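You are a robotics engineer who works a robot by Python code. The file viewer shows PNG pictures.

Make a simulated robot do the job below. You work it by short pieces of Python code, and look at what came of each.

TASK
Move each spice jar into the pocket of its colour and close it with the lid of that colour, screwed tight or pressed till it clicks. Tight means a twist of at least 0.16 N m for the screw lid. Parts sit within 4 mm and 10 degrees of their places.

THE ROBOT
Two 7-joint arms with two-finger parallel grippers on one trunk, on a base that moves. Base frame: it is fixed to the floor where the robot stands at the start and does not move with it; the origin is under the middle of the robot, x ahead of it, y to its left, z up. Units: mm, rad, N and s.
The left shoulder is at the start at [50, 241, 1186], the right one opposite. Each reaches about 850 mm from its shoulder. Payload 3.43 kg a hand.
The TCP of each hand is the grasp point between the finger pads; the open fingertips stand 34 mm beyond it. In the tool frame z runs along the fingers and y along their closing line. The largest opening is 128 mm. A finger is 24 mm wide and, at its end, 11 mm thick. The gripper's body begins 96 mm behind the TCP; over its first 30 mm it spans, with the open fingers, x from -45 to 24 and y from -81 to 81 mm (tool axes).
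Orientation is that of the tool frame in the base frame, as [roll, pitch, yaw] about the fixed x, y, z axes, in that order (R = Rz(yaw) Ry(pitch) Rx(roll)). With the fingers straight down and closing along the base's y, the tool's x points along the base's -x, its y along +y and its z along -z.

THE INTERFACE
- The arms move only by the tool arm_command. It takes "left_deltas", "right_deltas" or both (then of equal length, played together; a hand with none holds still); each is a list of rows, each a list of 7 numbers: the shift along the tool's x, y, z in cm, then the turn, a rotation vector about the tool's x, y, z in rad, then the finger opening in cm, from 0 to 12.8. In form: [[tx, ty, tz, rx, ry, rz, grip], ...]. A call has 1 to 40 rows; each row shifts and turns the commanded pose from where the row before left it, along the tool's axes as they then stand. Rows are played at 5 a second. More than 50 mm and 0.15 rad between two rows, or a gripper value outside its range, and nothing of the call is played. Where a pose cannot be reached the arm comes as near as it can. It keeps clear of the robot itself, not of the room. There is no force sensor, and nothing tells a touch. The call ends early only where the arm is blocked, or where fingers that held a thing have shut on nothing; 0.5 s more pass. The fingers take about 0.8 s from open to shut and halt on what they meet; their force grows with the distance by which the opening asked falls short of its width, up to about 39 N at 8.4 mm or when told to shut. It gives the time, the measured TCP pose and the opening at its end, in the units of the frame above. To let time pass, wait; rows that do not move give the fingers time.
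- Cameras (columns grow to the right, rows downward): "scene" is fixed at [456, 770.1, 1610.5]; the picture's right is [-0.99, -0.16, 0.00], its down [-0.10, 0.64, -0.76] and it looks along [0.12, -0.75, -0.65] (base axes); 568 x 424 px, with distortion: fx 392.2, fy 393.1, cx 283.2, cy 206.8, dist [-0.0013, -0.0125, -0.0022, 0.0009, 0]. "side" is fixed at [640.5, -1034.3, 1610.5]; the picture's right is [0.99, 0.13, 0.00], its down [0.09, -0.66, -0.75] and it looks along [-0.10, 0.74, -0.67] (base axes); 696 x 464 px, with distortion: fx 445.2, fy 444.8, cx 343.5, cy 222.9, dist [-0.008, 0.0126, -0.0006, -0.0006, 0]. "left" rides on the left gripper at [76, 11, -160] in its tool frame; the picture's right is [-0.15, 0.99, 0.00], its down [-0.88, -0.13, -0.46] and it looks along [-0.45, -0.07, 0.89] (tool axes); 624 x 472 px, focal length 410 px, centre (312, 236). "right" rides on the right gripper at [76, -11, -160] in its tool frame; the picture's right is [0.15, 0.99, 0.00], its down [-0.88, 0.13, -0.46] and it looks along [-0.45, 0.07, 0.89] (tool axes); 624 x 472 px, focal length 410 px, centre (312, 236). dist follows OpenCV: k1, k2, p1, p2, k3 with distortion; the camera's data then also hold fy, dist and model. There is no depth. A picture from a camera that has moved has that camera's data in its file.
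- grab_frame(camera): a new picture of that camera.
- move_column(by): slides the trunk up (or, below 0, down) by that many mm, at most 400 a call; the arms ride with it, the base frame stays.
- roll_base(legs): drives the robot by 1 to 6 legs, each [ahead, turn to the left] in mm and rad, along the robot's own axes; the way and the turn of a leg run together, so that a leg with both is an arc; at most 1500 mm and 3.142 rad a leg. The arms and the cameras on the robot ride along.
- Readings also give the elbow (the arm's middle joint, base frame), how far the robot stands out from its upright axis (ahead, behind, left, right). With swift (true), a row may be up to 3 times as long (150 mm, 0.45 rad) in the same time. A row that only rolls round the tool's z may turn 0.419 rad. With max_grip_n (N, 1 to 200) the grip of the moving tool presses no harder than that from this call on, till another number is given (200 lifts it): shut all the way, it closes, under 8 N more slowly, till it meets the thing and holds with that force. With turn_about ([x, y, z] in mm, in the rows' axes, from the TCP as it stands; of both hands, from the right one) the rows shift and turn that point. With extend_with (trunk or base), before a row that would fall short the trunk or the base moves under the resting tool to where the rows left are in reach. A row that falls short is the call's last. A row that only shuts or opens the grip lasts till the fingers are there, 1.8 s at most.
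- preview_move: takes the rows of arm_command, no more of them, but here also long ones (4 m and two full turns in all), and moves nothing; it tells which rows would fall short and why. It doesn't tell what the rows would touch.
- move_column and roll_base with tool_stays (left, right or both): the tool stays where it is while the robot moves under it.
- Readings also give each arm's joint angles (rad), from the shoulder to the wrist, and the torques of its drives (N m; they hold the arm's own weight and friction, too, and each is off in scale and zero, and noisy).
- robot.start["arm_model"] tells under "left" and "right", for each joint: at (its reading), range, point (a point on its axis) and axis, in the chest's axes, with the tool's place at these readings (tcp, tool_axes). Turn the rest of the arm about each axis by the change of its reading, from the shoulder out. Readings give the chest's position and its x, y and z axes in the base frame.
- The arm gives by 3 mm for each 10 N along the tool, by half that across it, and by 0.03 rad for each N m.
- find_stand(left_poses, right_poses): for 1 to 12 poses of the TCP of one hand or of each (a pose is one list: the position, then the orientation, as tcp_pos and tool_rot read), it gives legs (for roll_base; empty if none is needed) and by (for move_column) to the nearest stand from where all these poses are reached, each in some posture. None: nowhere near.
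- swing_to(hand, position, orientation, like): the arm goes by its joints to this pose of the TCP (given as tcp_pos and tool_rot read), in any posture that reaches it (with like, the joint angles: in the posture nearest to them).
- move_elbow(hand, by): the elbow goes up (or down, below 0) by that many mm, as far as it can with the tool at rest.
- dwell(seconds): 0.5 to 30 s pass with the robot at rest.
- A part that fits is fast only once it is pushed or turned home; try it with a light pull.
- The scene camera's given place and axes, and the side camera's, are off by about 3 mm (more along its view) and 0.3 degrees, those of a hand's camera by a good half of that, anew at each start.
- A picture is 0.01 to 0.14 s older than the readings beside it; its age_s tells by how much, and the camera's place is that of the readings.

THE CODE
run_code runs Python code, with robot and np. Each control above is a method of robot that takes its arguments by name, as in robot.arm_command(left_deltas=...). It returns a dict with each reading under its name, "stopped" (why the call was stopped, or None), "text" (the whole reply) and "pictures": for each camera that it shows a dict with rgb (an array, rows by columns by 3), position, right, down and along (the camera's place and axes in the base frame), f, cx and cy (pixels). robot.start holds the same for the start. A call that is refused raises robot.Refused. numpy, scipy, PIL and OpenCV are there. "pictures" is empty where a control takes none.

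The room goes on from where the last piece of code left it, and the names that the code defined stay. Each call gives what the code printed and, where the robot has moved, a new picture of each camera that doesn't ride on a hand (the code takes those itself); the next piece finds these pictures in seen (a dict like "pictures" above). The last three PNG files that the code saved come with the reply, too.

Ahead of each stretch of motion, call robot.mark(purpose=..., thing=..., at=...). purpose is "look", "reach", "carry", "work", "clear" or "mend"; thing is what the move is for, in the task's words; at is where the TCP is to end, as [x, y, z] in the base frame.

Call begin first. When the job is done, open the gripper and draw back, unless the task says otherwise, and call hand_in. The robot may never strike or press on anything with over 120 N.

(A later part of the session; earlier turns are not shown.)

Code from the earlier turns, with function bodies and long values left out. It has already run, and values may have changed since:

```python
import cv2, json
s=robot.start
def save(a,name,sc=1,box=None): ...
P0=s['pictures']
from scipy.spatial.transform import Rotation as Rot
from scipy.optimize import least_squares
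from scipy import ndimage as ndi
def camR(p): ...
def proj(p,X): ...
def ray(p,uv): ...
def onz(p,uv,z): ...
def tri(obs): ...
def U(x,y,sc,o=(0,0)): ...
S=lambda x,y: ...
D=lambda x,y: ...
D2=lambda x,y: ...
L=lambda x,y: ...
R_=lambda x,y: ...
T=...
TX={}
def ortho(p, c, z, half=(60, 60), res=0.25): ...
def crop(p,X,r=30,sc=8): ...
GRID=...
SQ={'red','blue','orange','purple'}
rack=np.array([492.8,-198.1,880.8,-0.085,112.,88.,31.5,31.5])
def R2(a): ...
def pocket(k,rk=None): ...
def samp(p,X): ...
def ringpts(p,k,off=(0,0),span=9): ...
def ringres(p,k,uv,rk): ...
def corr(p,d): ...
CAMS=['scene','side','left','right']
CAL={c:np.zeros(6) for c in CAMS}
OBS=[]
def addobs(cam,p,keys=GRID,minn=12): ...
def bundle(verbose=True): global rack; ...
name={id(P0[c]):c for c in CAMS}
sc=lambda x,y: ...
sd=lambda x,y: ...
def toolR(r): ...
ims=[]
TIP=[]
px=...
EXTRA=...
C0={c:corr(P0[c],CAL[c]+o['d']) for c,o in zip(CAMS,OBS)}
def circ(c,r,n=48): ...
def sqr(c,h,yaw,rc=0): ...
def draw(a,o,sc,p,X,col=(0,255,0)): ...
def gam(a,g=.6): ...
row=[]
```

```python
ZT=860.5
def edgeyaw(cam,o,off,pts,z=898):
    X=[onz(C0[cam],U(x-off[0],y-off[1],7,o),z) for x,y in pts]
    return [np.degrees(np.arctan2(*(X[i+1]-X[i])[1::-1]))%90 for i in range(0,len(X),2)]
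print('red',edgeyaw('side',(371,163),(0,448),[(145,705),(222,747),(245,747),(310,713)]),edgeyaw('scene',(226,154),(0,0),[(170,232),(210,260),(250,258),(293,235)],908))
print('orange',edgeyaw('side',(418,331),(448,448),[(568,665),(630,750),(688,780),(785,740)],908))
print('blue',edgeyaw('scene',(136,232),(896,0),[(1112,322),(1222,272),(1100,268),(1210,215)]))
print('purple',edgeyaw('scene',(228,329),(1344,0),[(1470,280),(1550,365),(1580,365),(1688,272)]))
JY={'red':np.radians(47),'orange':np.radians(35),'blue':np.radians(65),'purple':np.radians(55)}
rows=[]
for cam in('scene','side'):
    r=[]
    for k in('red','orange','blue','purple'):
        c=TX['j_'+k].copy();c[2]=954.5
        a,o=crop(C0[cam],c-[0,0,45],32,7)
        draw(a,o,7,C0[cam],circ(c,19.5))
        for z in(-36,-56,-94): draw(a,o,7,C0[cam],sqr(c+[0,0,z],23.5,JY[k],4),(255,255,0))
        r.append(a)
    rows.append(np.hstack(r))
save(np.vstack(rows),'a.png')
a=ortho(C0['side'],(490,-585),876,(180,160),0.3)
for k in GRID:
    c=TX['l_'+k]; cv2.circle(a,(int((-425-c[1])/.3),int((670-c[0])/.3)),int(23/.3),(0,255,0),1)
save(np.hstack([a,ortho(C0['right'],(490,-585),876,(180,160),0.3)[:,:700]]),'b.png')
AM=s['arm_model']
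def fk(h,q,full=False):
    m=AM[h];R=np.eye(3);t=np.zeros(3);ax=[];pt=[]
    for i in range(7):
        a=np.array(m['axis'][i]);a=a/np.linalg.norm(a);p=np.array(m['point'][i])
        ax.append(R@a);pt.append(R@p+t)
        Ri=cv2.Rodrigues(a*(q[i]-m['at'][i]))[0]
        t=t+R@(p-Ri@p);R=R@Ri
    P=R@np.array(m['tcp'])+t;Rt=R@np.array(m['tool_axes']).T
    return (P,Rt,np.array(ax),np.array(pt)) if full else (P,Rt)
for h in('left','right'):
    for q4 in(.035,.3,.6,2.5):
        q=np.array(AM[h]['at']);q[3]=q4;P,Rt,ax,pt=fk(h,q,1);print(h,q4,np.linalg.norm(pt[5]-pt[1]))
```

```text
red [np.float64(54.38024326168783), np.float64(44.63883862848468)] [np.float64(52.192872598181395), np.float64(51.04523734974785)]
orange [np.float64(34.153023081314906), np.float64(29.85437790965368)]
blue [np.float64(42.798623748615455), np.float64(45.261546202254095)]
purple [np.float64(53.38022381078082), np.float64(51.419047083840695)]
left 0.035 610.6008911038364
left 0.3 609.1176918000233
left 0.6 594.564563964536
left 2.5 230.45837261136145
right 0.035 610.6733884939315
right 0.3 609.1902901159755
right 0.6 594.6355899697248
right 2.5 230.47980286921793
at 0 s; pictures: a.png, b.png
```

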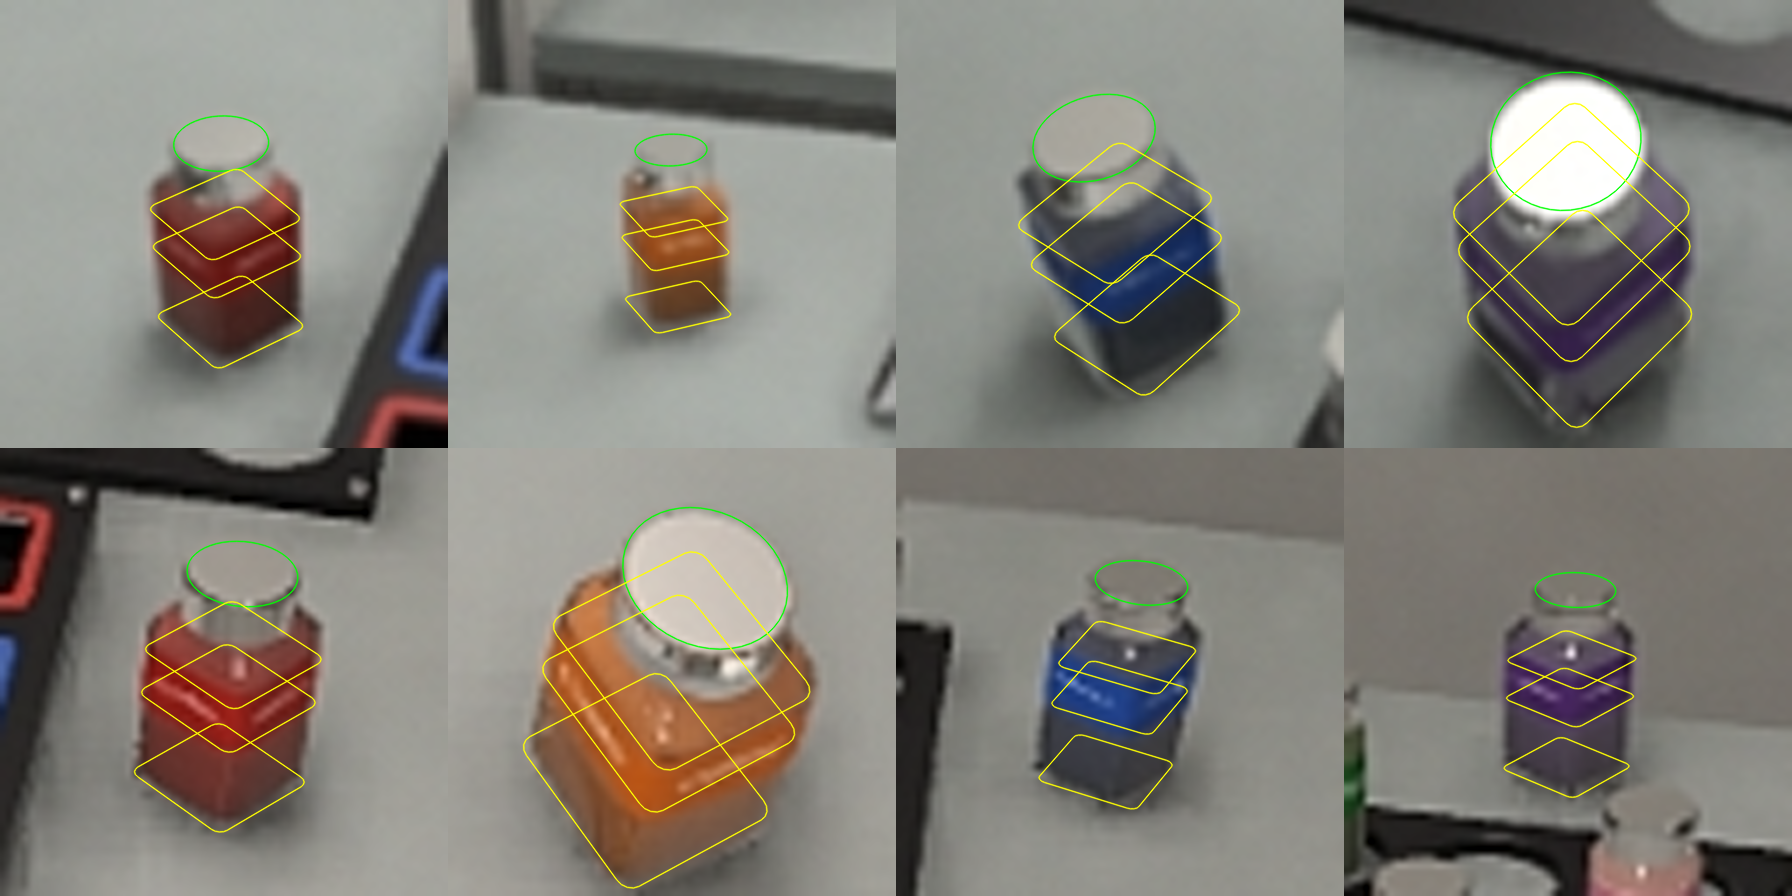

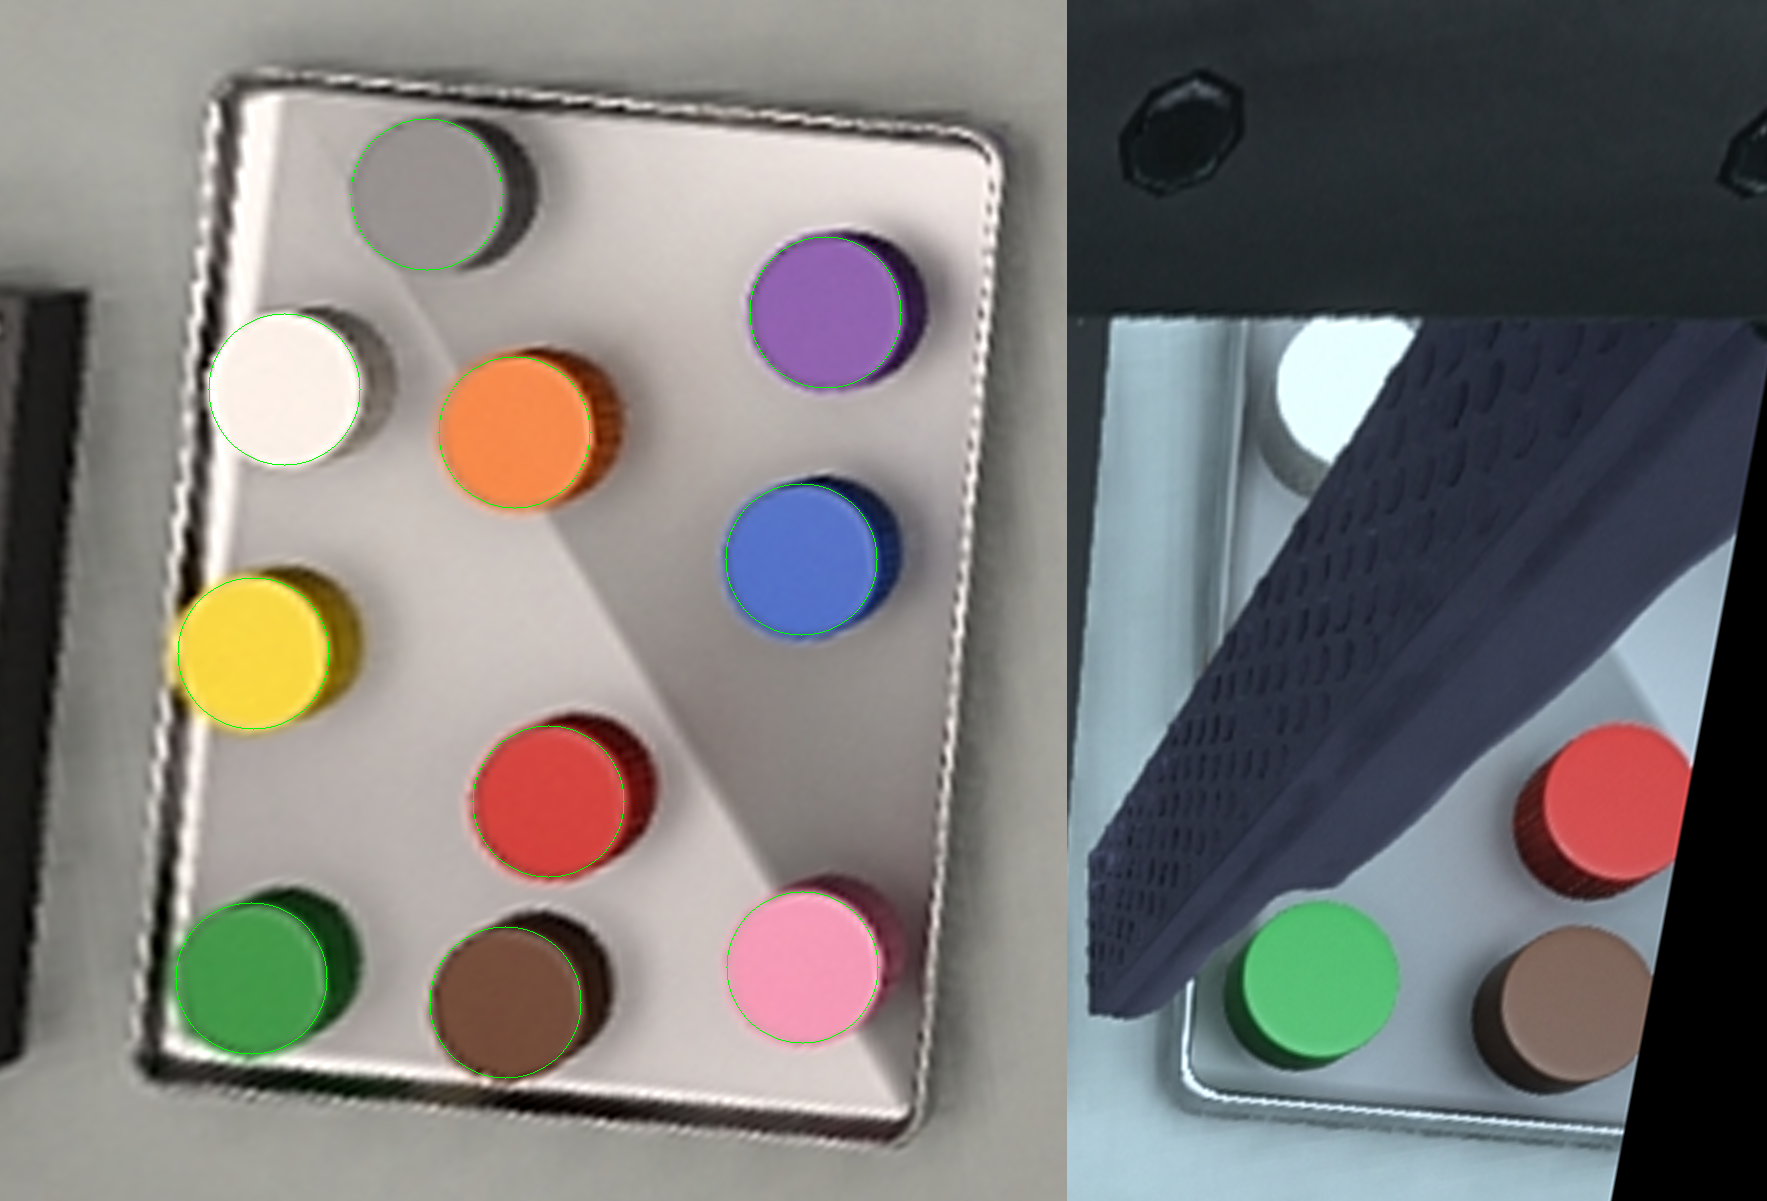

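```python
JY={'red':np.radians(51),'orange':np.radians(32),'blue':np.radians(44),'purple':np.radians(52)}
JAR={k:np.r_[TX['j_'+k][:2],954.5] for k in GRID}
LID={k:np.r_[TX['l_'+k][:2],876.] for k in GRID}
def Rz(a): return Rot.from_rotvec([0,0,a]).as_matrix()
RD=np.diag([-1.,1,-1])
def ori(yaw,tilt=0):
    # yaw 0: camera toward -x; tilt>0: fingers lean toward yaw direction (away from camera side)
    return Rz(np.radians(yaw))@Rot.from_rotvec([0,-np.radians(tilt),0]).as_matrix()@RD
def ik(h,P,R,base,q0=None,cz=1185.5,n=60,w=None):
    Rb=Rz(base[2]);Pc=Rb.T@(np.array(P)-[base[0],base[1],cz]);Rc=Rb.T@R
    lo,hi=np.array(AM[h]['range']).T;q=np.array(AM[h]['at'] if q0 is None else q0,float)
    for it in range(n):
        p,r,ax,pt=fk(h,q,1)
        e=np.r_[(Pc-p)/300,cv2.Rodrigues(Rc@r.T)[0].ravel()]
        J=np.vstack([np.cross(ax,p-pt).T/300,ax.T])
        Jp=J.T@np.linalg.inv(J@J.T+1e-3*np.eye(6))
        g=np.exp(-(q-lo)/.15)-np.exp(-(hi-q)/.15)
        dq=Jp@e+(np.eye(7)-Jp@J)@g*(.3 if it<n-5 else 0)
        q=np.clip(q+dq/max(1,np.abs(dq).max()/.3),lo,hi)
    p,r,ax,pt=fk(h,q,1)
    return q,np.linalg.norm(Pc-p)+300*np.linalg.norm(cv2.Rodrigues(Rc@r.T)[0]),Rb@pt[3]+[base[0],base[1],cz]
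for base in[(140,-21,-.3),(135,-27,-.4),(125,-32,-.5)]:
    print('BASE',base)
    for nm,P,yaw,t in[('pk brown',pocket('brown'),-75,0),('pk brown',pocket('brown'),-95,20),('pk purple',pocket('purple'),-95,0),('pk purple',pocket('purple'),-95,20),('pk green',pocket('green'),-60,0),('pk white',pocket('white'),-60,0),
        ('j brown',JAR['brown'],-95,20),('j purple',JAR['purple'],-38,20),('j green',JAR['green'],0,0),('j white',JAR['white'],0,0),('j yellow',JAR['yellow'],0,0),('j blue',JAR['blue'],-46,0)]:
        q,e,el=ik('left',[P[0],P[1],935],ori(yaw,t),base);print(nm,yaw,t,q,round(e,1),el.round())
for base in[(135,-27,0),(135,-27,.15),(135,-27,.3)]:
    print('BASE',base)
    for nm,P,yaw,t in[('j orange',JAR['orange'],-58,20),('j orange',JAR['orange'],-58,30),('l purple',LID['purple'],0,0),('l green',LID['green'],0,0),('pk grey',pocket('grey'),0,0),('pk green',pocket('green'),0,0),('pk brown',pocket('brown'),0,0),
       ('j green',JAR['green'],60,0),('j white',JAR['white'],60,0),('j yellow',JAR['yellow'],60,0),('j brown',JAR['brown'],60,0)]:
        q,e,el=ik('right',[P[0],P[1],935 if nm[0]=='j' else 900 if nm[0]=='l' else 980],ori(yaw,t),base);print(nm,yaw,t,q,round(e,1),el.round())
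```

```text
BASE (140, -21, -0.3)
pk brown -75 0 [ 1.54 -0.4  -1.6   0.81 -1.58  1.55 -2.75] 169.6 [ 483.  -21. 1177.]
pk brown -95 20 [ 1.56 -0.31 -1.65  1.28 -1.64  1.15 -2.9 ] 0.0 [ 503.    2. 1180.]
pk purple -95 0 [ 1.54 -0.4  -1.6   0.26 -1.57  1.54 -3.  ] 439.1 [ 483.  -21. 1177.]
pk purple -95 20 [ 1.5  -0.32 -1.58  0.88 -1.57  1.2  -3.  ] 93.7 [ 500.   -1. 1166.]
pk green -60 0 [ 1.6  -0.28 -1.65  1.32 -1.52  1.49 -2.29] 0.0 [ 507.    8. 1194.]
pk white -60 0 [ 1.66  0.03 -1.74  1.39 -1.45  1.43 -2.54] 0.0 [ 552.   94. 1211.]
j brown -95 20 [ 1.38  1.45 -1.49  2.37 -1.51  1.2  -3.  ] 183.7 [ 403.  470. 1176.]
j purple -38 20 [ 1.88  2.15 -1.82  2.04 -1.56  1.35 -3.  ] 184.7 [ 199.  495. 1133.]
j green 0 0 [ 1.54  2.   -1.62  2.51 -1.63  1.52 -2.28] 30.9 [ 238.  505. 1187.]
j white 0 0 [ 1.69  1.66 -1.77  2.51 -1.65  1.54 -1.83] 95.7 [ 343.  494. 1181.]
j yellow 0 0 [ 1.79  1.18 -1.88  2.51 -1.62  1.45 -1.39] 84.3 [ 469.  423. 1209.]
j blue -46 0 [ 1.56  0.77 -1.6   0.93 -1.56  1.53 -3.  ] 145.8 [ 544.  318. 1182.]
BASE (135, -27, -0.4)
pk brown -75 0 [ 1.55 -0.4  -1.61  0.92 -1.56  1.54 -2.68] 44.9 [ 476.  -61. 1180.]
pk brown -95 20 [ 1.59 -0.16 -1.69  1.41 -1.65  1.13 -2.8 ] 0.0 [ 527.   -6. 1190.]
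pk purple -95 0 [ 1.55 -0.4  -1.6   0.4  -1.57  1.54 -3.  ] 262.4 [ 476.  -61. 1178.]
pk purple -95 20 [ 1.53 -0.13 -1.61  1.07 -1.57  1.17 -3.  ] 59.2 [ 532.    1. 1172.]
pk green -60 0 [ 1.66 -0.14 -1.71  1.45 -1.47  1.44 -2.21] 0.0 [ 530.   -1. 1209.]
pk white -60 0 [ 1.69  0.19 -1.76  1.53 -1.45  1.41 -2.47] 0.0 [ 573.   92. 1217.]
j brown -95 20 [ 1.56  1.65 -1.68  2.42 -1.49  1.18 -3.  ] 198.8 [ 391.  464. 1183.]
j purple -38 20 [ 1.88  2.32 -1.76  2.02 -1.56  1.4  -3.  ] 207.9 [ 198.  470. 1123.]
j green 0 0 [ 1.47  2.22 -1.59  2.51 -1.62  1.47 -2.38] 41.2 [ 217.  480. 1203.]
j white 0 0 [ 1.58  1.92 -1.67  2.51 -1.65  1.54 -1.94] 126.7 [ 312.  484. 1182.]
j yellow 0 0 [ 1.77  1.42 -1.87  2.51 -1.65  1.5  -1.44] 131.8 [ 453.  430. 1193.]
j blue -46 0 [ 1.56  0.97 -1.6   1.05 -1.56  1.53 -3.  ] 138.0 [ 547.  325. 1183.]
BASE (125, -32, -0.5)
pk brown -75 0 [ 1.59 -0.28 -1.65  1.08 -1.51  1.51 -2.59] 0.0 [ 490.  -77. 1190.]
pk brown -95 20 [ 1.62 -0.02 -1.72  1.52 -1.65  1.1  -2.73] 0.0 [ 544.  -14. 1199.]
pk purple -95 0 [ 1.55 -0.31 -1.6   0.66 -1.56  1.54 -3.  ] 99.2 [ 484.  -83. 1180.]
pk purple -95 20 [ 1.55  0.04 -1.64  1.22 -1.57  1.15 -3.  ] 35.3 [ 554.    1. 1178.]
pk green -60 0 [ 1.7   0.   -1.75  1.56 -1.44  1.4  -2.15] 0.0 [ 546.   -9. 1221.]
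pk white -60 0 [ 1.7   0.35 -1.78  1.63 -1.46  1.4  -2.43] 0.0 [ 586.   91. 1219.]
j brown -95 20 [ 1.81  1.86 -1.9   2.45 -1.5   1.27 -3.  ] 219.4 [ 370.  453. 1163.]
j purple -38 20 [ 1.87  2.45 -1.7   1.98 -1.56  1.44 -3.  ] 230.2 [ 199.  446. 1116.]
j green 0 0 [ 1.4   2.42 -1.58  2.51 -1.6   1.4  -2.49] 32.6 [ 200.  453. 1222.]
j white 0 0 [ 1.49  2.16 -1.6   2.51 -1.65  1.49 -2.06] 139.6 [ 278.  466. 1198.]
j yellow 0 0 [ 1.71  1.68 -1.8   2.51 -1.66  1.55 -1.54] 163.1 [ 421.  435. 1179.]
j blue -46 0 [ 1.57  1.13 -1.61  1.11 -1.55  1.53 -3.  ] 140.5 [ 546.  323. 1184.]
BASE (135, -27, 0)
j orange -58 20 [-1.15  2.56  0.39  0.59 -0.81  1.01 -2.32] 157.2 [ 433. -432. 1276.]
j orange -58 30 [-1.15  2.53  0.39  0.86 -1.16  0.84 -1.99] 75.6 [ 428. -440. 1273.]
l purple 0 0 [-1.15  1.97  0.73  0.9  -1.11  1.27 -3.  ] 193.3 [ 313. -548. 1226.]
l green 0 0 [-0.91  1.05  0.95  2.23 -1.83  1.74 -2.92] 0.0 [  83. -546. 1091.]
pk grey 0 0 [-0.88  2.4   0.97  2.37 -1.28  1.16 -1.72] 0.0 [ 377. -466. 1329.]
pk green 0 0 [-0.58  2.11  0.61  2.44 -1.31  1.21 -2.02] 0.0 [ 292. -528. 1318.]
pk brown 0 0 [ 0.03  1.75  0.02  2.39 -1.41  1.48 -2.33] 0.0 [ 203. -573. 1242.]
j green 60 0 [-1.15  2.57  1.33  1.78 -1.37  1.09 -2.05] 747.0 [ 434. -421. 1291.]
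j white 60 0 [-1.15  2.57  1.32  1.86 -1.37  1.11 -2.12] 613.4 [ 434. -421. 1291.]
j yellow 60 0 [-1.15  2.57  1.3   1.96 -1.38  1.13 -2.19] 480.2 [ 434. -421. 1291.]
j brown 60 0 [-1.15  2.57  1.25  1.75 -1.31  1.14 -2.46] 474.2 [ 435. -421. 1290.]
BASE (135, -27, 0.15)
j orange -58 20 [-1.14  2.36  0.2   0.81 -0.83  0.92 -2.26] 0.0 [ 461. -440. 1261.]
j orange -58 30 [-1.04  2.3   0.24  1.07 -1.29  0.8  -1.88] 0.0 [ 444. -454. 1275.]
l purple 0 0 [-0.83  1.66  0.53  1.05 -1.37  1.35 -3.  ] 143.7 [ 306. -556. 1199.]
l green 0 0 [-1.05  0.79  1.17  2.28 -1.86  1.79 -3.  ] 8.8 [  82. -514. 1077.]
pk grey 0 0 [-0.72  2.23  0.8   2.51 -1.3   1.17 -1.65] 0.0 [ 397. -470. 1328.]
pk green 0 0 [-0.15  1.86  0.21  2.51 -1.36  1.36 -1.97] 30.0 [ 297. -545. 1275.]
pk brown 0 0 [-0.86  1.25  1.11  2.49 -1.52  1.87 -2.33] 0.0 [ 211. -563. 1126.]
j green 60 0 [-1.15  2.57  1.3   1.72 -1.33  1.11 -2.08] 669.1 [ 490. -372. 1291.]
j white 60 0 [-1.15  2.57  1.29  1.83 -1.35  1.13 -2.12] 535.3 [ 490. -372. 1290.]
j yellow 60 0 [-1.15  2.57  1.28  1.96 -1.37  1.14 -2.15] 402.2 [ 490. -372. 1290.]
j brown 60 0 [-1.15  2.57  1.22  1.76 -1.31  1.16 -2.43] 382.7 [ 490. -372. 1289.]
BASE (135, -27, 0.3)
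j orange -58 20 [ 0.84  1.22 -0.54  1.   -2.23  1.51 -2.21] 0.0 [ 433. -488. 1120.]
j orange -58 30 [ 0.64  1.29 -0.47  1.22 -2.32  1.42 -2.03] 0.0 [ 409. -503. 1119.]
l purple 0 0 [-0.94  1.32  1.02  1.11 -1.73  1.56 -3.  ] 152.4 [ 303. -546. 1142.]
l green 0 0 [-1.15  0.54  1.33  2.28 -1.84  1.76 -3.  ] 53.5 [  84. -479. 1077.]
pk grey 0 0 [-0.42  2.04  0.51  2.51 -1.31  1.22 -1.61] 82.1 [ 408. -479. 1316.]
pk green 0 0 [-0.81  1.3   1.06  2.51 -1.45  1.84 -1.95] 82.3 [ 304. -545. 1133.]
pk brown 0 0 [-1.03  0.96  1.38  2.51 -1.52  1.97 -2.42] 23.8 [ 201. -536. 1099.]
j green 60 0 [-1.15  2.57  1.26  1.68 -1.3   1.13 -2.1 ] 586.0 [ 538. -315. 1290.]
j white 60 0 [-1.15  2.57  1.26  1.82 -1.33  1.14 -2.11] 452.1 [ 538. -315. 1290.]
j yellow 60 0 [-1.15  2.57  1.25  1.98 -1.37  1.16 -2.1 ] 320.1 [ 538. -315. 1290.]
j brown 60 0 [-1.15  2.57  1.19  1.79 -1.31  1.17 -2.39] 284.9 [ 538. -315. 1289.]
at 0 s; pictures: none, as the robot has not moved
```

```python
QL=[1.7,.5,-1.7,1.8,-1.45,1.4,0];QR=[.0,1.7,0,1.8,-1.45,1.4,0]
for base in[(110,-14,-.25),(112,-17,-.3)]:
    print('BASE',base)
    for nm,y0,y1,t in[('brown',70,85,-25),('purple',52,85,-28),('purple',142,85,-28),('green',70,85,-15),('white',55,85,-15),('yellow',30,60,-15),('yellow',30,60,0),('grey',85,85,0),('blue',134,85,0),('blue',134,85,-12),('pink',85,85,0)]:
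        for P,yaw in((JAR[nm],y0),(pocket(nm),y1)):
            o=[]
            for z in(935,1050):
                q,e,el=ik('left',[P[0],P[1],z],ori(yaw,t),base,QL);o+=[q,round(e,1)]
            print(nm,yaw,t,*o)
for base in[(112,-17,.1)]:
    print('BASE',base)
    for nm,P,yaw,t in[('j orange',JAR['orange'],122,-28),('j orange',pocket('orange'),175,-28),('j orange',pocket('orange'),85,-28),('j red',JAR['red'],141,0),('l purple',LID['purple'],180,0),('l green',LID['green'],180,0),('pk grey',pocket('grey'),180,0),('pk green',pocket('green'),180,0),('pk brown',pocket('brown'),180,0)]:
        q,e,el=ik('right',[P[0],P[1],935 if nm[0]=='j' else 900 if nm[0]=='l' else 980],ori(yaw,t),base,QR);print(nm,yaw,t,q,round(e,1),el.round())
```

```text
BASE (110, -14, -0.25)
brown 70 -25 [ 1.53  1.28 -1.66  2.11 -1.3   1.19 -0.92] 0.0 [ 1.78  1.26 -1.54  2.08 -1.08  1.45 -0.83] 0.0
brown 85 -25 [ 1.47 -0.3  -1.59  1.21 -1.71  1.12  0.12] 0.0 [ 1.8  -0.31 -1.56  1.18 -1.39  1.16  0.09] 0.0
purple 52 -28 [ 1.6   1.52 -1.74  1.35 -1.13  1.71 -2.15] 0.0 [ 2.18  1.49 -2.    1.33 -1.13  2.   -2.02] 0.0
purple 85 -28 [ 1.47 -0.33 -1.57  0.79 -1.51  1.06 -0.33] 0.0 [ 1.73 -0.34 -1.55  0.76 -1.29  1.19 -0.33] 0.0
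purple 142 -28 [ 1.66  2.02 -1.76  1.97 -1.41  1.05 -0.53] 0.0 [ 1.81  1.98 -1.48  1.95 -1.34  1.45 -0.42] 0.0
purple 85 -28 [ 1.47 -0.33 -1.57  0.79 -1.51  1.06 -0.33] 0.0 [ 1.73 -0.34 -1.55  0.76 -1.29  1.19 -0.33] 0.0
green 70 -15 [ 1.59  1.87 -1.67  2.29 -1.38  1.43 -1.27] 0.0 [ 1.5   1.83 -1.16  2.24 -1.09  1.73 -1.17] 0.0
green 85 -15 [ 1.57 -0.13 -1.64  1.46 -1.62  1.25  0.2 ] 0.0 [ 1.85 -0.13 -1.57  1.42 -1.33  1.32  0.15] 0.0
white 55 -15 [ 1.61  1.59 -1.71  2.38 -1.4   1.4  -1.17] 0.0 [ 1.89  1.54 -1.52  2.33 -1.07  1.71 -1.06] 0.0
white 85 -15 [ 1.59  0.15 -1.66  1.43 -1.51  1.23 -0.13] 0.0 [ 1.81  0.14 -1.6   1.39 -1.3   1.36 -0.16] 0.0
yellow 30 -15 [ 1.62  1.19 -1.72  2.34 -1.38  1.4  -1.25] 0.0 [ 1.96  1.16 -1.64  2.29 -1.02  1.59 -1.21] 0.0
yellow 60 -15 [ 1.6   0.42 -1.68  1.98 -1.5   1.22 -0.3 ] 0.0 [ 1.84  0.42 -1.55  1.94 -1.21  1.35 -0.33] 0.0
yellow 30 0 [ 1.75  1.07 -1.83  2.49 -1.6   1.44 -0.95] 0.0 [ 2.14  1.06 -1.74  2.42 -1.14  1.59 -1.02] 0.0
yellow 60 0 [ 1.73  0.22 -1.77  1.9  -1.48  1.37 -0.19] 0.0 [ 2.01  0.23 -1.68  1.84 -1.16  1.45 -0.28] 0.0
grey 85 0 [ 1.7   1.07 -1.81  1.43 -1.49  1.46 -1.05] 0.0 [ 2.04  1.02 -1.96  1.38 -1.34  1.64 -1.08] 0.0
grey 85 0 [ 1.68 -0.06 -1.72  1.58 -1.46  1.41  0.21] 0.0 [ 1.98 -0.05 -1.67  1.53 -1.16  1.48  0.13] 0.0
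blue 134 0 [ 1.59  0.45 -1.78  0.44 -1.39  1.5  -0.58] 0.0 [ 1.76  0.3  -1.82  0.13 -1.35  1.72 -0.73] 1.1
blue 85 0 [ 1.7   0.22 -1.78  1.53 -1.44  1.4  -0.13] 0.0 [ 1.97  0.21 -1.78  1.47 -1.17  1.5  -0.2 ] 0.0
blue 134 -12 [ 1.59  0.73 -1.7   0.86 -1.4   1.3  -0.44] 0.0 [ 1.81  0.68 -1.74  0.79 -1.34  1.5  -0.45] 0.0
blue 85 -12 [ 1.62  0.39 -1.7   1.67 -1.5   1.25 -0.14] 0.0 [ 1.85  0.38 -1.63  1.62 -1.27  1.39 -0.17] 0.0
pink 85 0 [ 1.73  1.12 -1.82  1.88 -1.53  1.45 -0.65] 0.0 [ 2.11  1.07 -1.93  1.83 -1.3   1.63 -0.69] 0.0
pink 85 0 [ 1.75  0.51 -1.8   2.15 -1.52  1.36  0.21] 0.0 [ 2.05  0.52 -1.71  2.09 -1.16  1.46  0.11] 0.0
BASE (112, -17, -0.3)
brown 70 -25 [ 1.54  1.38 -1.67  2.16 -1.3   1.19 -0.92] 0.0 [ 1.79  1.36 -1.53  2.13 -1.08  1.46 -0.82] 0.0
brown 85 -25 [ 1.49 -0.23 -1.6   1.29 -1.72  1.11  0.19] 0.0 [ 1.79 -0.23 -1.56  1.26 -1.42  1.17  0.16] 0.0
purple 52 -28 [ 1.54  1.61 -1.67  1.38 -1.14  1.71 -2.17] 0.0 [ 1.6   1.59 -1.36  1.36 -1.17  2.01 -2.01] 24.5
purple 85 -28 [ 1.48 -0.23 -1.58  0.92 -1.54  1.05 -0.24] 0.0 [ 1.72 -0.23 -1.54  0.9  -1.34  1.18 -0.24] 0.0
purple 142 -28 [ 1.66  2.12 -1.75  1.98 -1.4   1.07 -0.57] 0.0 [ 1.79  2.07 -1.44  1.96 -1.33  1.47 -0.46] 0.0
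purple 85 -28 [ 1.48 -0.23 -1.58  0.92 -1.54  1.05 -0.24] 0.0 [ 1.72 -0.23 -1.54  0.9  -1.34  1.18 -0.24] 0.0
green 70 -15 [ 1.57  1.98 -1.66  2.32 -1.38  1.43 -1.31] 0.0 [ 1.35  1.97 -1.06  2.26 -1.05  1.68 -1.24] 0.0
green 85 -15 [ 1.58 -0.07 -1.66  1.53 -1.62  1.23  0.25] 0.0 [ 1.85 -0.07 -1.57  1.49 -1.34  1.32  0.2 ] 0.0
white 55 -15 [ 1.6   1.7  -1.7   2.42 -1.4   1.41 -1.19] 0.0 [ 1.8   1.64 -1.41  2.37 -1.05  1.74 -1.07] 0.0
white 85 -15 [ 1.59  0.23 -1.67  1.51 -1.52  1.22 -0.08] 0.0 [ 1.82  0.22 -1.6   1.47 -1.31  1.36 -0.11] 0.0
yellow 30 -15 [ 1.62  1.28 -1.72  2.39 -1.39  1.4  -1.24] 0.0 [ 1.97  1.26 -1.63  2.34 -1.01  1.62 -1.19] 0.0
yellow 60 -15 [ 1.61  0.49 -1.69  2.04 -1.52  1.22 -0.26] 0.0 [ 1.84  0.49 -1.55  2.   -1.22  1.35 -0.29] 0.0
yellow 30 0 [ 1.75  1.16 -1.83  2.51 -1.61  1.46 -0.94] 21.8 [ 2.16  1.14 -1.73  2.47 -1.13  1.62 -1.  ] 0.0
yellow 60 0 [ 1.73  0.28 -1.77  1.96 -1.49  1.37 -0.14] 0.0 [ 2.01  0.29 -1.69  1.91 -1.16  1.45 -0.23] 0.0
grey 85 0 [ 1.71  1.17 -1.81  1.5  -1.51  1.47 -1.04] 0.0 [ 2.08  1.12 -1.97  1.44 -1.36  1.67 -1.07] 0.0
grey 85 0 [ 1.7   0.01 -1.74  1.65 -1.46  1.4   0.26] 0.0 [ 1.99  0.01 -1.68  1.59 -1.16  1.47  0.18] 0.0
blue 134 0 [ 1.62  0.62 -1.79  0.64 -1.39  1.48 -0.49] 0.0 [ 1.84  0.55 -1.91  0.52 -1.29  1.67 -0.55] 0.0
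blue 85 0 [ 1.71  0.3  -1.79  1.6  -1.44  1.39 -0.08] 0.0 [ 1.98  0.29 -1.78  1.55 -1.18  1.49 -0.15] 0.0
blue 134 -12 [ 1.6   0.84 -1.71  0.97 -1.41  1.29 -0.4 ] 0.0 [ 1.83  0.8  -1.75  0.9  -1.35  1.5  -0.41] 0.0
blue 85 -12 [ 1.63  0.47 -1.7   1.74 -1.52  1.25 -0.1 ] 0.0 [ 1.86  0.46 -1.64  1.69 -1.28  1.39 -0.13] 0.0
pink 85 0 [ 1.74  1.22 -1.82  1.94 -1.55  1.47 -0.64] 0.0 [ 2.14  1.17 -1.93  1.88 -1.32  1.66 -0.67] 0.0
pink 85 0 [ 1.76  0.58 -1.81  2.21 -1.53  1.37  0.25] 0.0 [ 2.06  0.59 -1.72  2.15 -1.16  1.47  0.15] 0.0
BASE (112, -17, 0.1)
j orange 122 -28 [-1.15  2.46  0.26  0.74 -0.94  0.84  0.99] 78.8 [ 435. -419. 1267.]
j orange 175 -28 [ 0.48  1.26 -0.57  2.43 -2.25  1.53  1.15] 0.0 [ 278. -536. 1101.]
j orange 85 -28 [-1.04  2.49  0.74  1.95 -1.46  1.46  2.86] 0.0 [ 429. -405. 1303.]
j red 141 0 [-1.15  2.57  0.94  1.37 -1.13  1.19  1.54] 125.2 [ 450. -382. 1284.]
l purple 180 0 [ 0.87  1.23 -0.59  0.81 -1.94  1.63 -0.44] 0.0 [ 313. -529. 1124.]
l green 180 0 [ 0.55  2.14 -1.14  2.18 -1.41  0.9   0.2 ] 0.0 [ 140. -528. 1320.]
pk grey 180 0 [-0.77  2.27  0.82  2.39 -1.28  1.17  1.37] 0.0 [ 364. -464. 1327.]
pk green 180 0 [ 1.19  1.37 -1.04  2.44 -1.49  1.73  1.15] 0.0 [ 291. -544. 1166.]
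pk brown 180 0 [ 0.39  1.96 -0.45  2.37 -1.34  1.29  0.71] 0.0 [ 190. -543. 1294.]
at 0 s; pictures: none, as the robot has not moved
```

```python
ST={}
LOG=[]
def upd(r):
    ST.update({k:v for k,v in r.items() if k not in('pictures',)});LOG.append({k:v for k,v in r.items() if k not in('pictures',)})
    if r.get('stopped'): print('STOPPED',r['stopped'])
    return r
def pose(h): return np.array(ST[h+'_tcp_pos'],float),toolR(ST[h+'_tool_rot'])
upd(s)
robot.mark(purpose='reach',thing='brown cocoa jar',at=[406,-98,1161])
r=upd(robot.roll_base(legs=[[113,-0.3]]))
print(r['text'])
```

```text
time: 1.7
left_tcp_pos: [406.0, -97.4, 1161.0]
left_tool_rot: [-3.14, 0.0, 2.844]
left_gripper_width: 128.1
left_joint angles: [2.14, 0.278, -1.443, 1.829, -0.965, 1.682, -1.517]
left_joint torques: [12.05, 1.06, 5.78, -3.03, 0.08, 0.03, -0.19]
left_elbow: [492.4, 186.9, 1351.2]
right_tcp_pos: [318.0, -404.7, 1106.6]
right_tool_rot: [-3.141, 0.0, 2.841]
right_gripper_width: 128.2
right_joint angles: [-0.147, 2.051, 0.536, 2.194, -0.977, 1.566, -2.353]
right_joint torques: [5.87, 7.04, 4.47, -3.23, 0.07, 0.1, -0.04]
right_elbow: [45.0, -530.1, 1335.9]
trunk travel left (down, up): [-357.0, 44.0]
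robot x, y, heading: [112.0, -17.8, -0.3]
stands out: [371.0, 280.0, 360.0, 585.0]
chest position: [109.1, -17.4, 1185.9]
chest axes: [[0.9557, -0.2944, -0.0003], [0.2944, 0.9557, 0.0003], [0.0002, -0.0004, 1.0]]
at 2 s; pictures: scene, side
```

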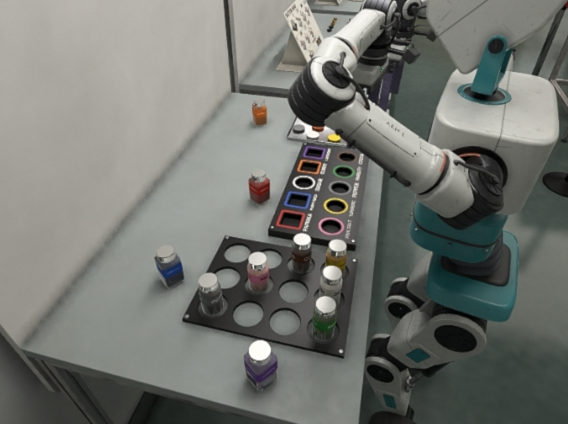

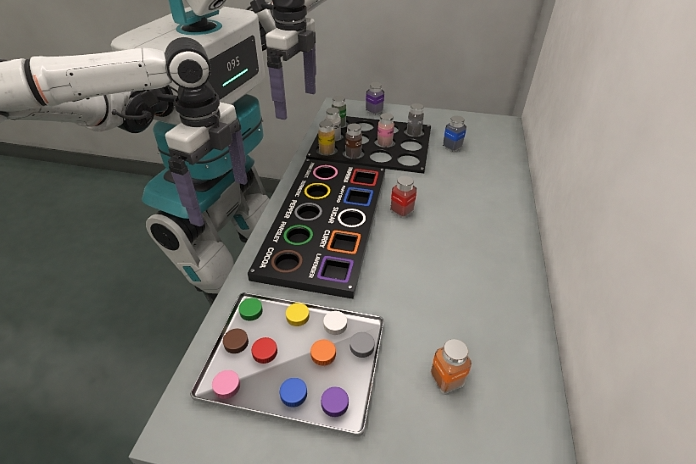

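```python
def grab(c):
    r=robot.grab_frame(camera=c); return r['pictures'][c]
PL=grab('left');PR=grab('right')
print(addobs('left',PL),addobs('right',PR)); bundle()
save(np.hstack([PL['rgb'],PR['rgb']]),'a.png',1.4)
from scipy.spatial.transform import Slerp
def base(): return (ST['chest position'][0],ST['chest position'][1],ST['robot x, y, heading'][2])
def smooth(u): u=np.clip(u,0,1); return u*u*(3-2*u)
def ease(u,e=.2):
    u=np.clip(u,0,1); v=1/(1-e)
    return np.where(u<e,v*u*u/(2*e),np.where(u>1-e,1-v*(1-u)**2/(2*e),v*(u-e/2)))
def curve(pts,blend):
    pts=[np.array(p,float) for p in pts]; out=[pts[0]]
    for i in range(1,len(pts)-1):
        a,b,c=pts[i-1:i+2]; bl=blend[i-1] if isinstance(blend,list) else blend
        bi,bo=bl if isinstance(bl,tuple) else (bl,bl)
        la,lc=np.linalg.norm(a-b),np.linalg.norm(c-b)
        p0=b+(a-b)/max(la,1e-9)*min(bi,la*(1 if i==1 else .5)); p2=b+(c-b)/max(lc,1e-9)*min(bo,lc*(1 if i==len(pts)-2 else .5))
        for t in np.linspace(0,1,25): out.append((1-t)**2*p0+2*t*(1-t)*b+t*t*p2)
    out.append(pts[-1]); out=np.array(out)
    sl=np.r_[0,np.cumsum(np.linalg.norm(np.diff(out,axis=0),axis=1)+1e-9)]
    ss=np.linspace(0,sl[-1],401)
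    return np.stack([np.interp(ss,sl,out[:,i]) for i in range(3)],1),ss
def plan(pts,R0,R1,g0,g1=None,blend=60,rw=(0,0),gw=(0,0),v=230,acc=500,w=.68,vend=None,vstart=None,spin=0):
    # rw/gw: mm left free of turning / finger travel at start and end; spin: extra whole turn about base z (deg) taken first
    X,ss=curve(pts,blend);Lh=ss[-1]; g1=g0 if g1 is None else g1
    u=ease((ss-rw[0])/max(Lh-rw[0]-rw[1],1e-9)); ug=np.clip((ss-gw[0])/max(Lh-gw[0]-gw[1],1e-9),0,1)
    sp=np.radians(spin); rv=Rot.from_matrix(R0.T@Rz(-sp)@R1).as_rotvec()
    Rf=lambda a:Rz(sp*a)@R0@Rot.from_rotvec(rv*a).as_matrix()
    th=np.linalg.norm(Rot.from_matrix(Rf(.5).T@Rf(.51)).as_rotvec())*100
    ds=ss[1]; vm=np.minimum(v,w/np.maximum(np.gradient(u,ds)*th,1e-9))
    if vend: vm[ss>Lh-vend[0]]=np.minimum(vm[ss>Lh-vend[0]],vend[1])
    if vstart: vm[ss<vstart[0]]=np.minimum(vm[ss<vstart[0]],vstart[1])
    vm[0]=vm[-1]=0
    for i in range(1,401): vm[i]=min(vm[i],np.sqrt(vm[i-1]**2+2*acc*ds))
    for i in range(399,-1,-1): vm[i]=min(vm[i],np.sqrt(vm[i+1]**2+2*acc*ds))
    t=np.r_[0,np.cumsum(2*ds/(vm[1:]+vm[:-1]))]; n=max(1,int(np.ceil(t[-1]/.2)))
    tt=np.linspace(0,t[-1],n+1)
    return [(np.array([np.interp(a,t,X[:,i]) for i in range(3)]),Rf(np.interp(a,t,u)),g0+(g1-g0)*np.interp(a,t,ug)) for a in tt]
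def torows(tr):
    return [[*map(float,a[1].T@(b[0]-a[0])/10),*map(float,Rot.from_matrix(a[1].T@b[1]).as_rotvec()),float(round(b[2]/10,3))] for a,b in zip(tr[:-1],tr[1:])]
GR={'left':128.,'right':128.};CMD={h:pose(h) for h in GR}
def play(h,tr,quiet=False,**kw):
    rows=torows(tr)
    r=upd(robot.arm_command(**{h+'_deltas':rows},**kw)); GR[h]=tr[-1][2]; CMD[h]=tr[-1][:2]
    P,R=pose(h)
    if not quiet: print(h,len(rows),'rows t',r['time'],'P',P,'err',P-tr[-1][0],'rerr',1000*Rot.from_matrix(R@tr[-1][1].T).as_rotvec(),'w',r[h+'_gripper_width'],'q',np.array(r[h+'_joint angles']))
    return r
def prev(h,tr): 
    r=robot.preview_move(**{h+'_deltas':torows(tr)}); return r['text']
def boxpts(x,y,z,n=(3,2,6)): return np.array(np.meshgrid(np.linspace(*x,n[0]),np.linspace(*y,n[1]),np.linspace(*z,n[2]))).reshape(3,-1).T
def handpts(g):
    o=[]
    for sg in(-1,1):
        o+=[boxpts((-12,12),(sg*g/2,sg*(g/2+11)),(5,34),(3,2,4)),boxpts((-14,14),(sg*g/2,sg*(g/2+17)),(-96,0),(3,2,9))]
    o+=[boxpts((-45,24),(-81,81),(-126,-96),(5,9,2)),boxpts((50,105),(-35,35),(-185,-135),(3,3,2))]
    return np.vstack(o)
def clearance(tr,skip=(),held=None,g=None):
    best=(1e9,None,None)
    for i in range(len(tr)-1):
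        for f in(0,.33,.66,1):
            P=tr[i][0]*(1-f)+tr[i+1][0]*f;R=tr[i][1] if f<.5 else tr[i+1][1]
            Q=handpts(g or tr[i][2])
            if held is not None: Q=np.vstack([Q,held])
            W=P+Q@R.T
            for k,c in JAR.items():
                if k in skip: continue
                d=W[:,:2]-c[:2]
                dr=np.linalg.norm(np.maximum(np.abs(d@R2(JY[k]))-24,0),axis=1) if k in SQ else np.maximum(np.linalg.norm(d,axis=1)-24,0)
                dd=np.hypot(dr,np.maximum(W[:,2]-c[2]-2,0)).min()
                if dd<best[0]: best=(round(dd,1),k,i)
    return best
def ikpath(h,tr,q=None):
    q=np.array(ST[h+'_joint angles']) if q is None else q; lo,hi=np.array(AM[h]['range']).T; m=9*np.ones(7);E=0
    for P,R,g in tr:
        q,e,el=ik(h,P,R,base(),q,ST['chest position'][2],n=12); m=np.minimum(m,np.minimum(q-lo,hi-q));E=max(E,e)
    return q,m,round(E,1)
QR=[1.7,.7,-1.6,1.5,-1.45,1.4,0]
for b,P,yaw,t in[((109,-17,.1),JAR['orange']-[0,0,20],122,-28),((109,-17,.1),JAR['orange']+[0,0,80],122,-28),((109,-17,.1),JAR['red']-[0,0,20],141,0),((109,-17,.1),pocket('orange')+[0,0,50],85,-28),((109,-17,.1),pocket('orange')+[0,0,50],175,-28),(base(),[380,-680,1100],110,-15)]:
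    print(ik('right',P,ori(yaw,t),b,QR))
```

```text
{'pink': 32, 'yellow': 32, 'grey': 19, 'red': 24, 'blue': 32, 'white': 32, 'orange': 32, 'purple': 16} {'yellow': 13, 'grey': 32, 'green': 22, 'brown': 25, 'blue': 13, 'orange': 27, 'purple': 32}
rack [ 494.13 -198.6   882.92   -0.09  112.     88.     31.48   31.53] yaw -0.08601208969030409 sd [0.33 0.32 0.46 0.   0.02 0.02 0.03 0.04]
scene [-1.04 -0.32 -0.68  0.92 -1.19  0.34] sd [1.54 1.45 1.91 1.27 1.32 1.68]
side [-0.97  0.59 -0.42  1.41  1.51  1.11] sd [1.33 1.21 1.31 1.07 1.19 1.26]
left [-1.13  0.15 -2.93 -2.61 -1.63 -1.01] sd [0.32 0.32 0.43 1.23 1.15 1.04]
right [-0.13 -1.56  5.47  1.35 -0.39 -2.96] sd [0.29 0.3  0.42 1.17 1.11 1.02]
scene [-0. -0. -0.  0. -0.  0.] 0.07166680492430663
side [-0.  0. -0.  0.  0.  0.] 0.05728039993053306
left [ 0.11  0.11 -0.06 -1.32  0.48  0.34] 0.055470783775373234
right [ 0.16  0.01  0.11 -0.21  0.77 -0.93] 0.052605046906933656
left [-0.23 -0.06 -0.08  0.35 -1.25 -0.53] 0.05559284651025907
right [-0.08  0.03  0.08  0.18 -0.55 -0.08] 0.06698017218696027
(array([ 1.54,  0.87, -1.72,  0.69, -1.87,  1.17,  1.03]), np.float64(1.8419394830206005e-11), array([ 418.07, -454.68, 1176.79]))
(array([ 1.74,  0.87, -1.72,  0.67, -1.88,  1.35,  0.94]), np.float64(2.333025929841396e-11), array([ 417.38, -452.88, 1219.04]))
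(array([ 1.67,  0.49, -1.79,  1.32, -1.44,  1.43,  1.59]), np.float64(2.360884497795176e-13), array([ 475.79, -352.27, 1210.2 ]))
(array([ 1.89,  0.77, -2.12,  1.94, -1.6 ,  1.66,  2.86]), np.float64(2.49399488080602e-13), array([ 427.59, -432.34, 1249.25]))
(array([ 1.57,  1.38, -1.76,  2.41, -2.19,  1.3 ,  1.32]), np.float64(3.8131724593878115e-13), array([ 290.11, -543.49, 1181.68]))
(array([ 2.22,  1.31, -1.92,  1.5 , -1.67,  1.74,  1.05]), np.float64(2.5579538487363607e-13), array([  76.98, -568.46, 1239.07]))
at 2 s; pictures: a.png
```

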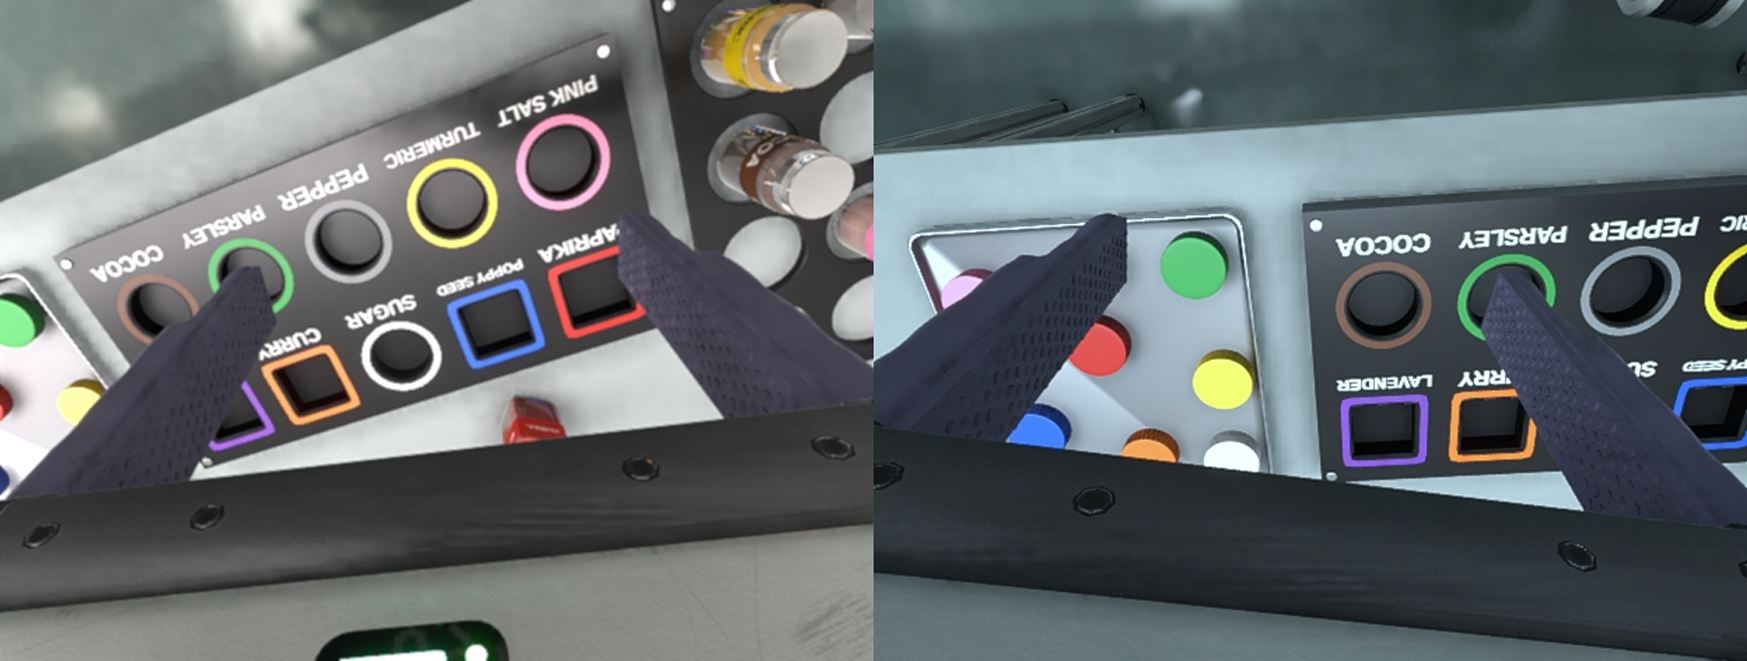

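```python
Pw=[346,-718,1080];Rw=ori(99,-28)
q,e,el=ik('right',Pw,Rw,base(),[1.5,1.2,-1.4,1.5,-1.8,1.4,1]);print(q,e,el)
robot.mark(purpose='reach',thing='orange curry jar',at=Pw)
r=upd(robot.swing_to(hand='right',position=Pw,orientation=list(map(float,Rot.from_matrix(Rw).as_euler('xyz'))),like=list(map(float,q))))
print(r['text'])
P,R=pose('left');G=np.r_[JAR['brown'][:2],935];Rg=ori(75,-22)
tr=plan([P,G+[0,0,150],G+[0,0,75]],R,Rg,128,66,blend=[(150,75)])
print(len(tr),clearance(tr),ikpath('left',tr));print(prev('left',tr))
```

```text
[ 1.79  1.46 -1.49  1.69 -1.99  1.73  1.24] 3.3175574372787515e-13 [  44.17 -570.17 1198.82]
time: 6.2
left_tcp_pos: [406.3, -97.3, 1161.2]
left_tool_rot: [-3.14, 0.0, 2.844]
left_gripper_width: 128.1
left_joint angles: [2.145, 0.279, -1.45, 1.831, -0.963, 1.676, -1.52]
left_joint torques: [11.61, 0.87, 5.45, -2.72, 0.05, -0.02, -0.15]
left_elbow: [491.5, 189.8, 1352.6]
right_tcp_pos: [347.0, -718.5, 1081.7]
right_tool_rot: [3.136, -0.487, -1.412]
right_gripper_width: 128.2
right_joint angles: [1.672, 1.463, -1.356, 1.682, -2.005, 1.745, 1.225]
right_joint torques: [7.58, -1.36, 6.41, 0.19, -0.52, -0.2, -0.06]
right_elbow: [46.5, -572.1, 1200.0]
trunk travel left (down, up): [-357.0, 44.0]
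robot x, y, heading: [112.5, -17.9, -0.3]
stands out: [511.0, 280.0, 360.0, 658.0]
chest position: [110.1, -17.0, 1187.5]
chest axes: [[0.9556, -0.2947, 0.0], [0.2947, 0.9556, 0.0], [0.0, 0.0, 1.0]]
16 (np.float64(20.2), 'brown', 14) (array([ 2.06,  1.36, -1.96,  2.19, -1.18,  1.3 , -0.75]), array([0.71, 0.69, 0.6 , 0.32, 1.69, 0.37, 1.43]), np.float64(0.0))
every row is in reach
at 6 s; pictures: scene, side
```

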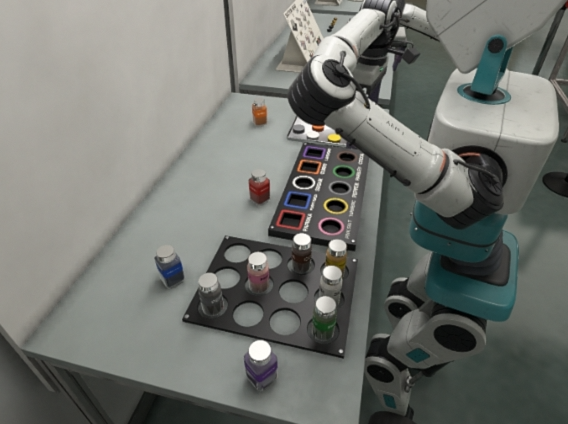

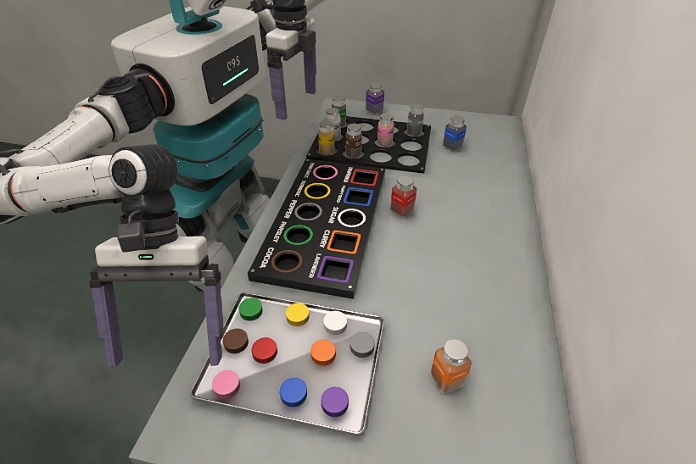

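```python
CMD['right']=pose('right')
def gpos(c,R,z=916): return np.r_[c[:2],z]-15*R[:,2]
def cam(c,p=None): return corr(grab(c) if p is None else p,CAL[c])
def edgefit(p,c,r,span=2.5,n=72,fitz=False,fitr=True,iters=2,minc=6,sel=None):
    c=np.array(c,float)
    for it in range(iters):
        a=np.arange(n)*2*np.pi/n;N=np.c_[np.cos(a),np.sin(a),np.zeros(n)];t=np.arange(-span,span+.01,.1)
        V,ok=samp(p,c+N[:,None]*(r+t)[None,:,None])
        g=np.linalg.norm(ndi.gaussian_filter1d(V,3,axis=1,order=1,mode='nearest'),axis=-1)*10
        m=g.argmax(1);good=ok.all(1)&(g.max(1)>minc)&(m>2)&(m<len(t)-3)
        if sel is not None: good&=sel(N)
        E=(c+N*(r+t[m])[:,None])[good,:2]
        if len(E)<10: return c,r,0,9
        f=lambda x:np.linalg.norm(E-x[:2],axis=1)-(x[2] if fitr else r)
        so=least_squares(f,[c[0],c[1],r],loss='cauchy',f_scale=.25); c[:2]=so.x[:2]
        if fitr: r=so.x[2]
        res=np.abs(f(so.x)); span=max(1.5,span*.6)
    return c,r,int((res<.4).sum()),float(np.median(res))
def showjar(p,c,k,yaw=None,r_=110,sc_=4,extra=()):
    a,o=crop(p,c-[0,0,25],r_,sc_);a=gam(a,.8)
    draw(a,o,sc_,p,circ(c,19.5))
    for z in(-37,-94): draw(a,o,sc_,p,sqr(c+[0,0,z],23.7,JY[k] if yaw is None else yaw,4) if k in SQ else circ(c+[0,0,z],23.7),(255,255,0))
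    for X in extra: draw(a,o,sc_,p,X,(0,255,255))
    return a
P,R=pose('left');Rg=ori(75,-22);G=gpos(JAR['brown'],Rg)
tr=plan([P,G+[0,0,150],G+[0,0,75]],R,Rg,128,66,blend=[(150,75)])
robot.mark(purpose='reach',thing='brown cocoa jar',at=G.tolist())
r=play('left',tr,max_grip_n=25);print(r['text'],r['pictures'].keys())
p=cam('left');f=edgefit(p,JAR['brown'],19.3);print(f,JAR['brown'])
save(np.hstack([cv2.resize(p['rgb'],(1163,880)),showjar(p,f[0],'brown')]),'a.png')
```

```text
left 15 rows t 9.9 P [ 517.9  121.6 1003.9] err [-1.39  0.78 -1.01] rerr [ 2.49 -2.19  3.19] w 65.0 q [ 1.85  1.39 -1.73  2.2  -1.21  1.35 -0.74]
time: 9.9
left_tcp_pos: [517.9, 121.6, 1003.9]
left_tool_rot: [-3.14, -0.381, -1.83]
left_gripper_width: 65.0
left_joint angles: [1.847, 1.388, -1.73, 2.197, -1.21, 1.349, -0.744]
left_joint torques: [7.81, -3.46, 5.7, -0.31, 0.21, -0.3, -0.12]
left_elbow: [388.4, 465.5, 1199.4]
right_tcp_pos: [346.7, -718.4, 1081.6]
right_tool_rot: [3.139, -0.486, -1.41]
right_gripper_width: 128.2
right_joint angles: [1.674, 1.463, -1.353, 1.682, -2.005, 1.751, 1.22]
right_joint torques: [7.97, -2.25, 6.26, 0.34, -0.5, -0.15, -0.01]
right_elbow: [49.1, -568.1, 1193.4]
left joints allow a turn about the tool's z of: [2.269, -3.665]
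trunk travel left (down, up): [-357.0, 44.0]
robot x, y, heading: [112.5, -17.9, -0.3]
stands out: [511.0, 280.0, 606.0, 658.0]
chest position: [110.5, -15.8, 1184.6]
chest axes: [[0.9556, -0.2947, 0.0001], [0.2947, 0.9556, -0.0001], [-0.0001, 0.0001, 1.0]] dict_keys([])
(array([518.6 , 115.98, 954.5 ]), np.float64(20.10780947192544), 72, 0.07362535272764781) [517.84 115.39 954.5 ]
at 10 s; pictures: scene, side
```

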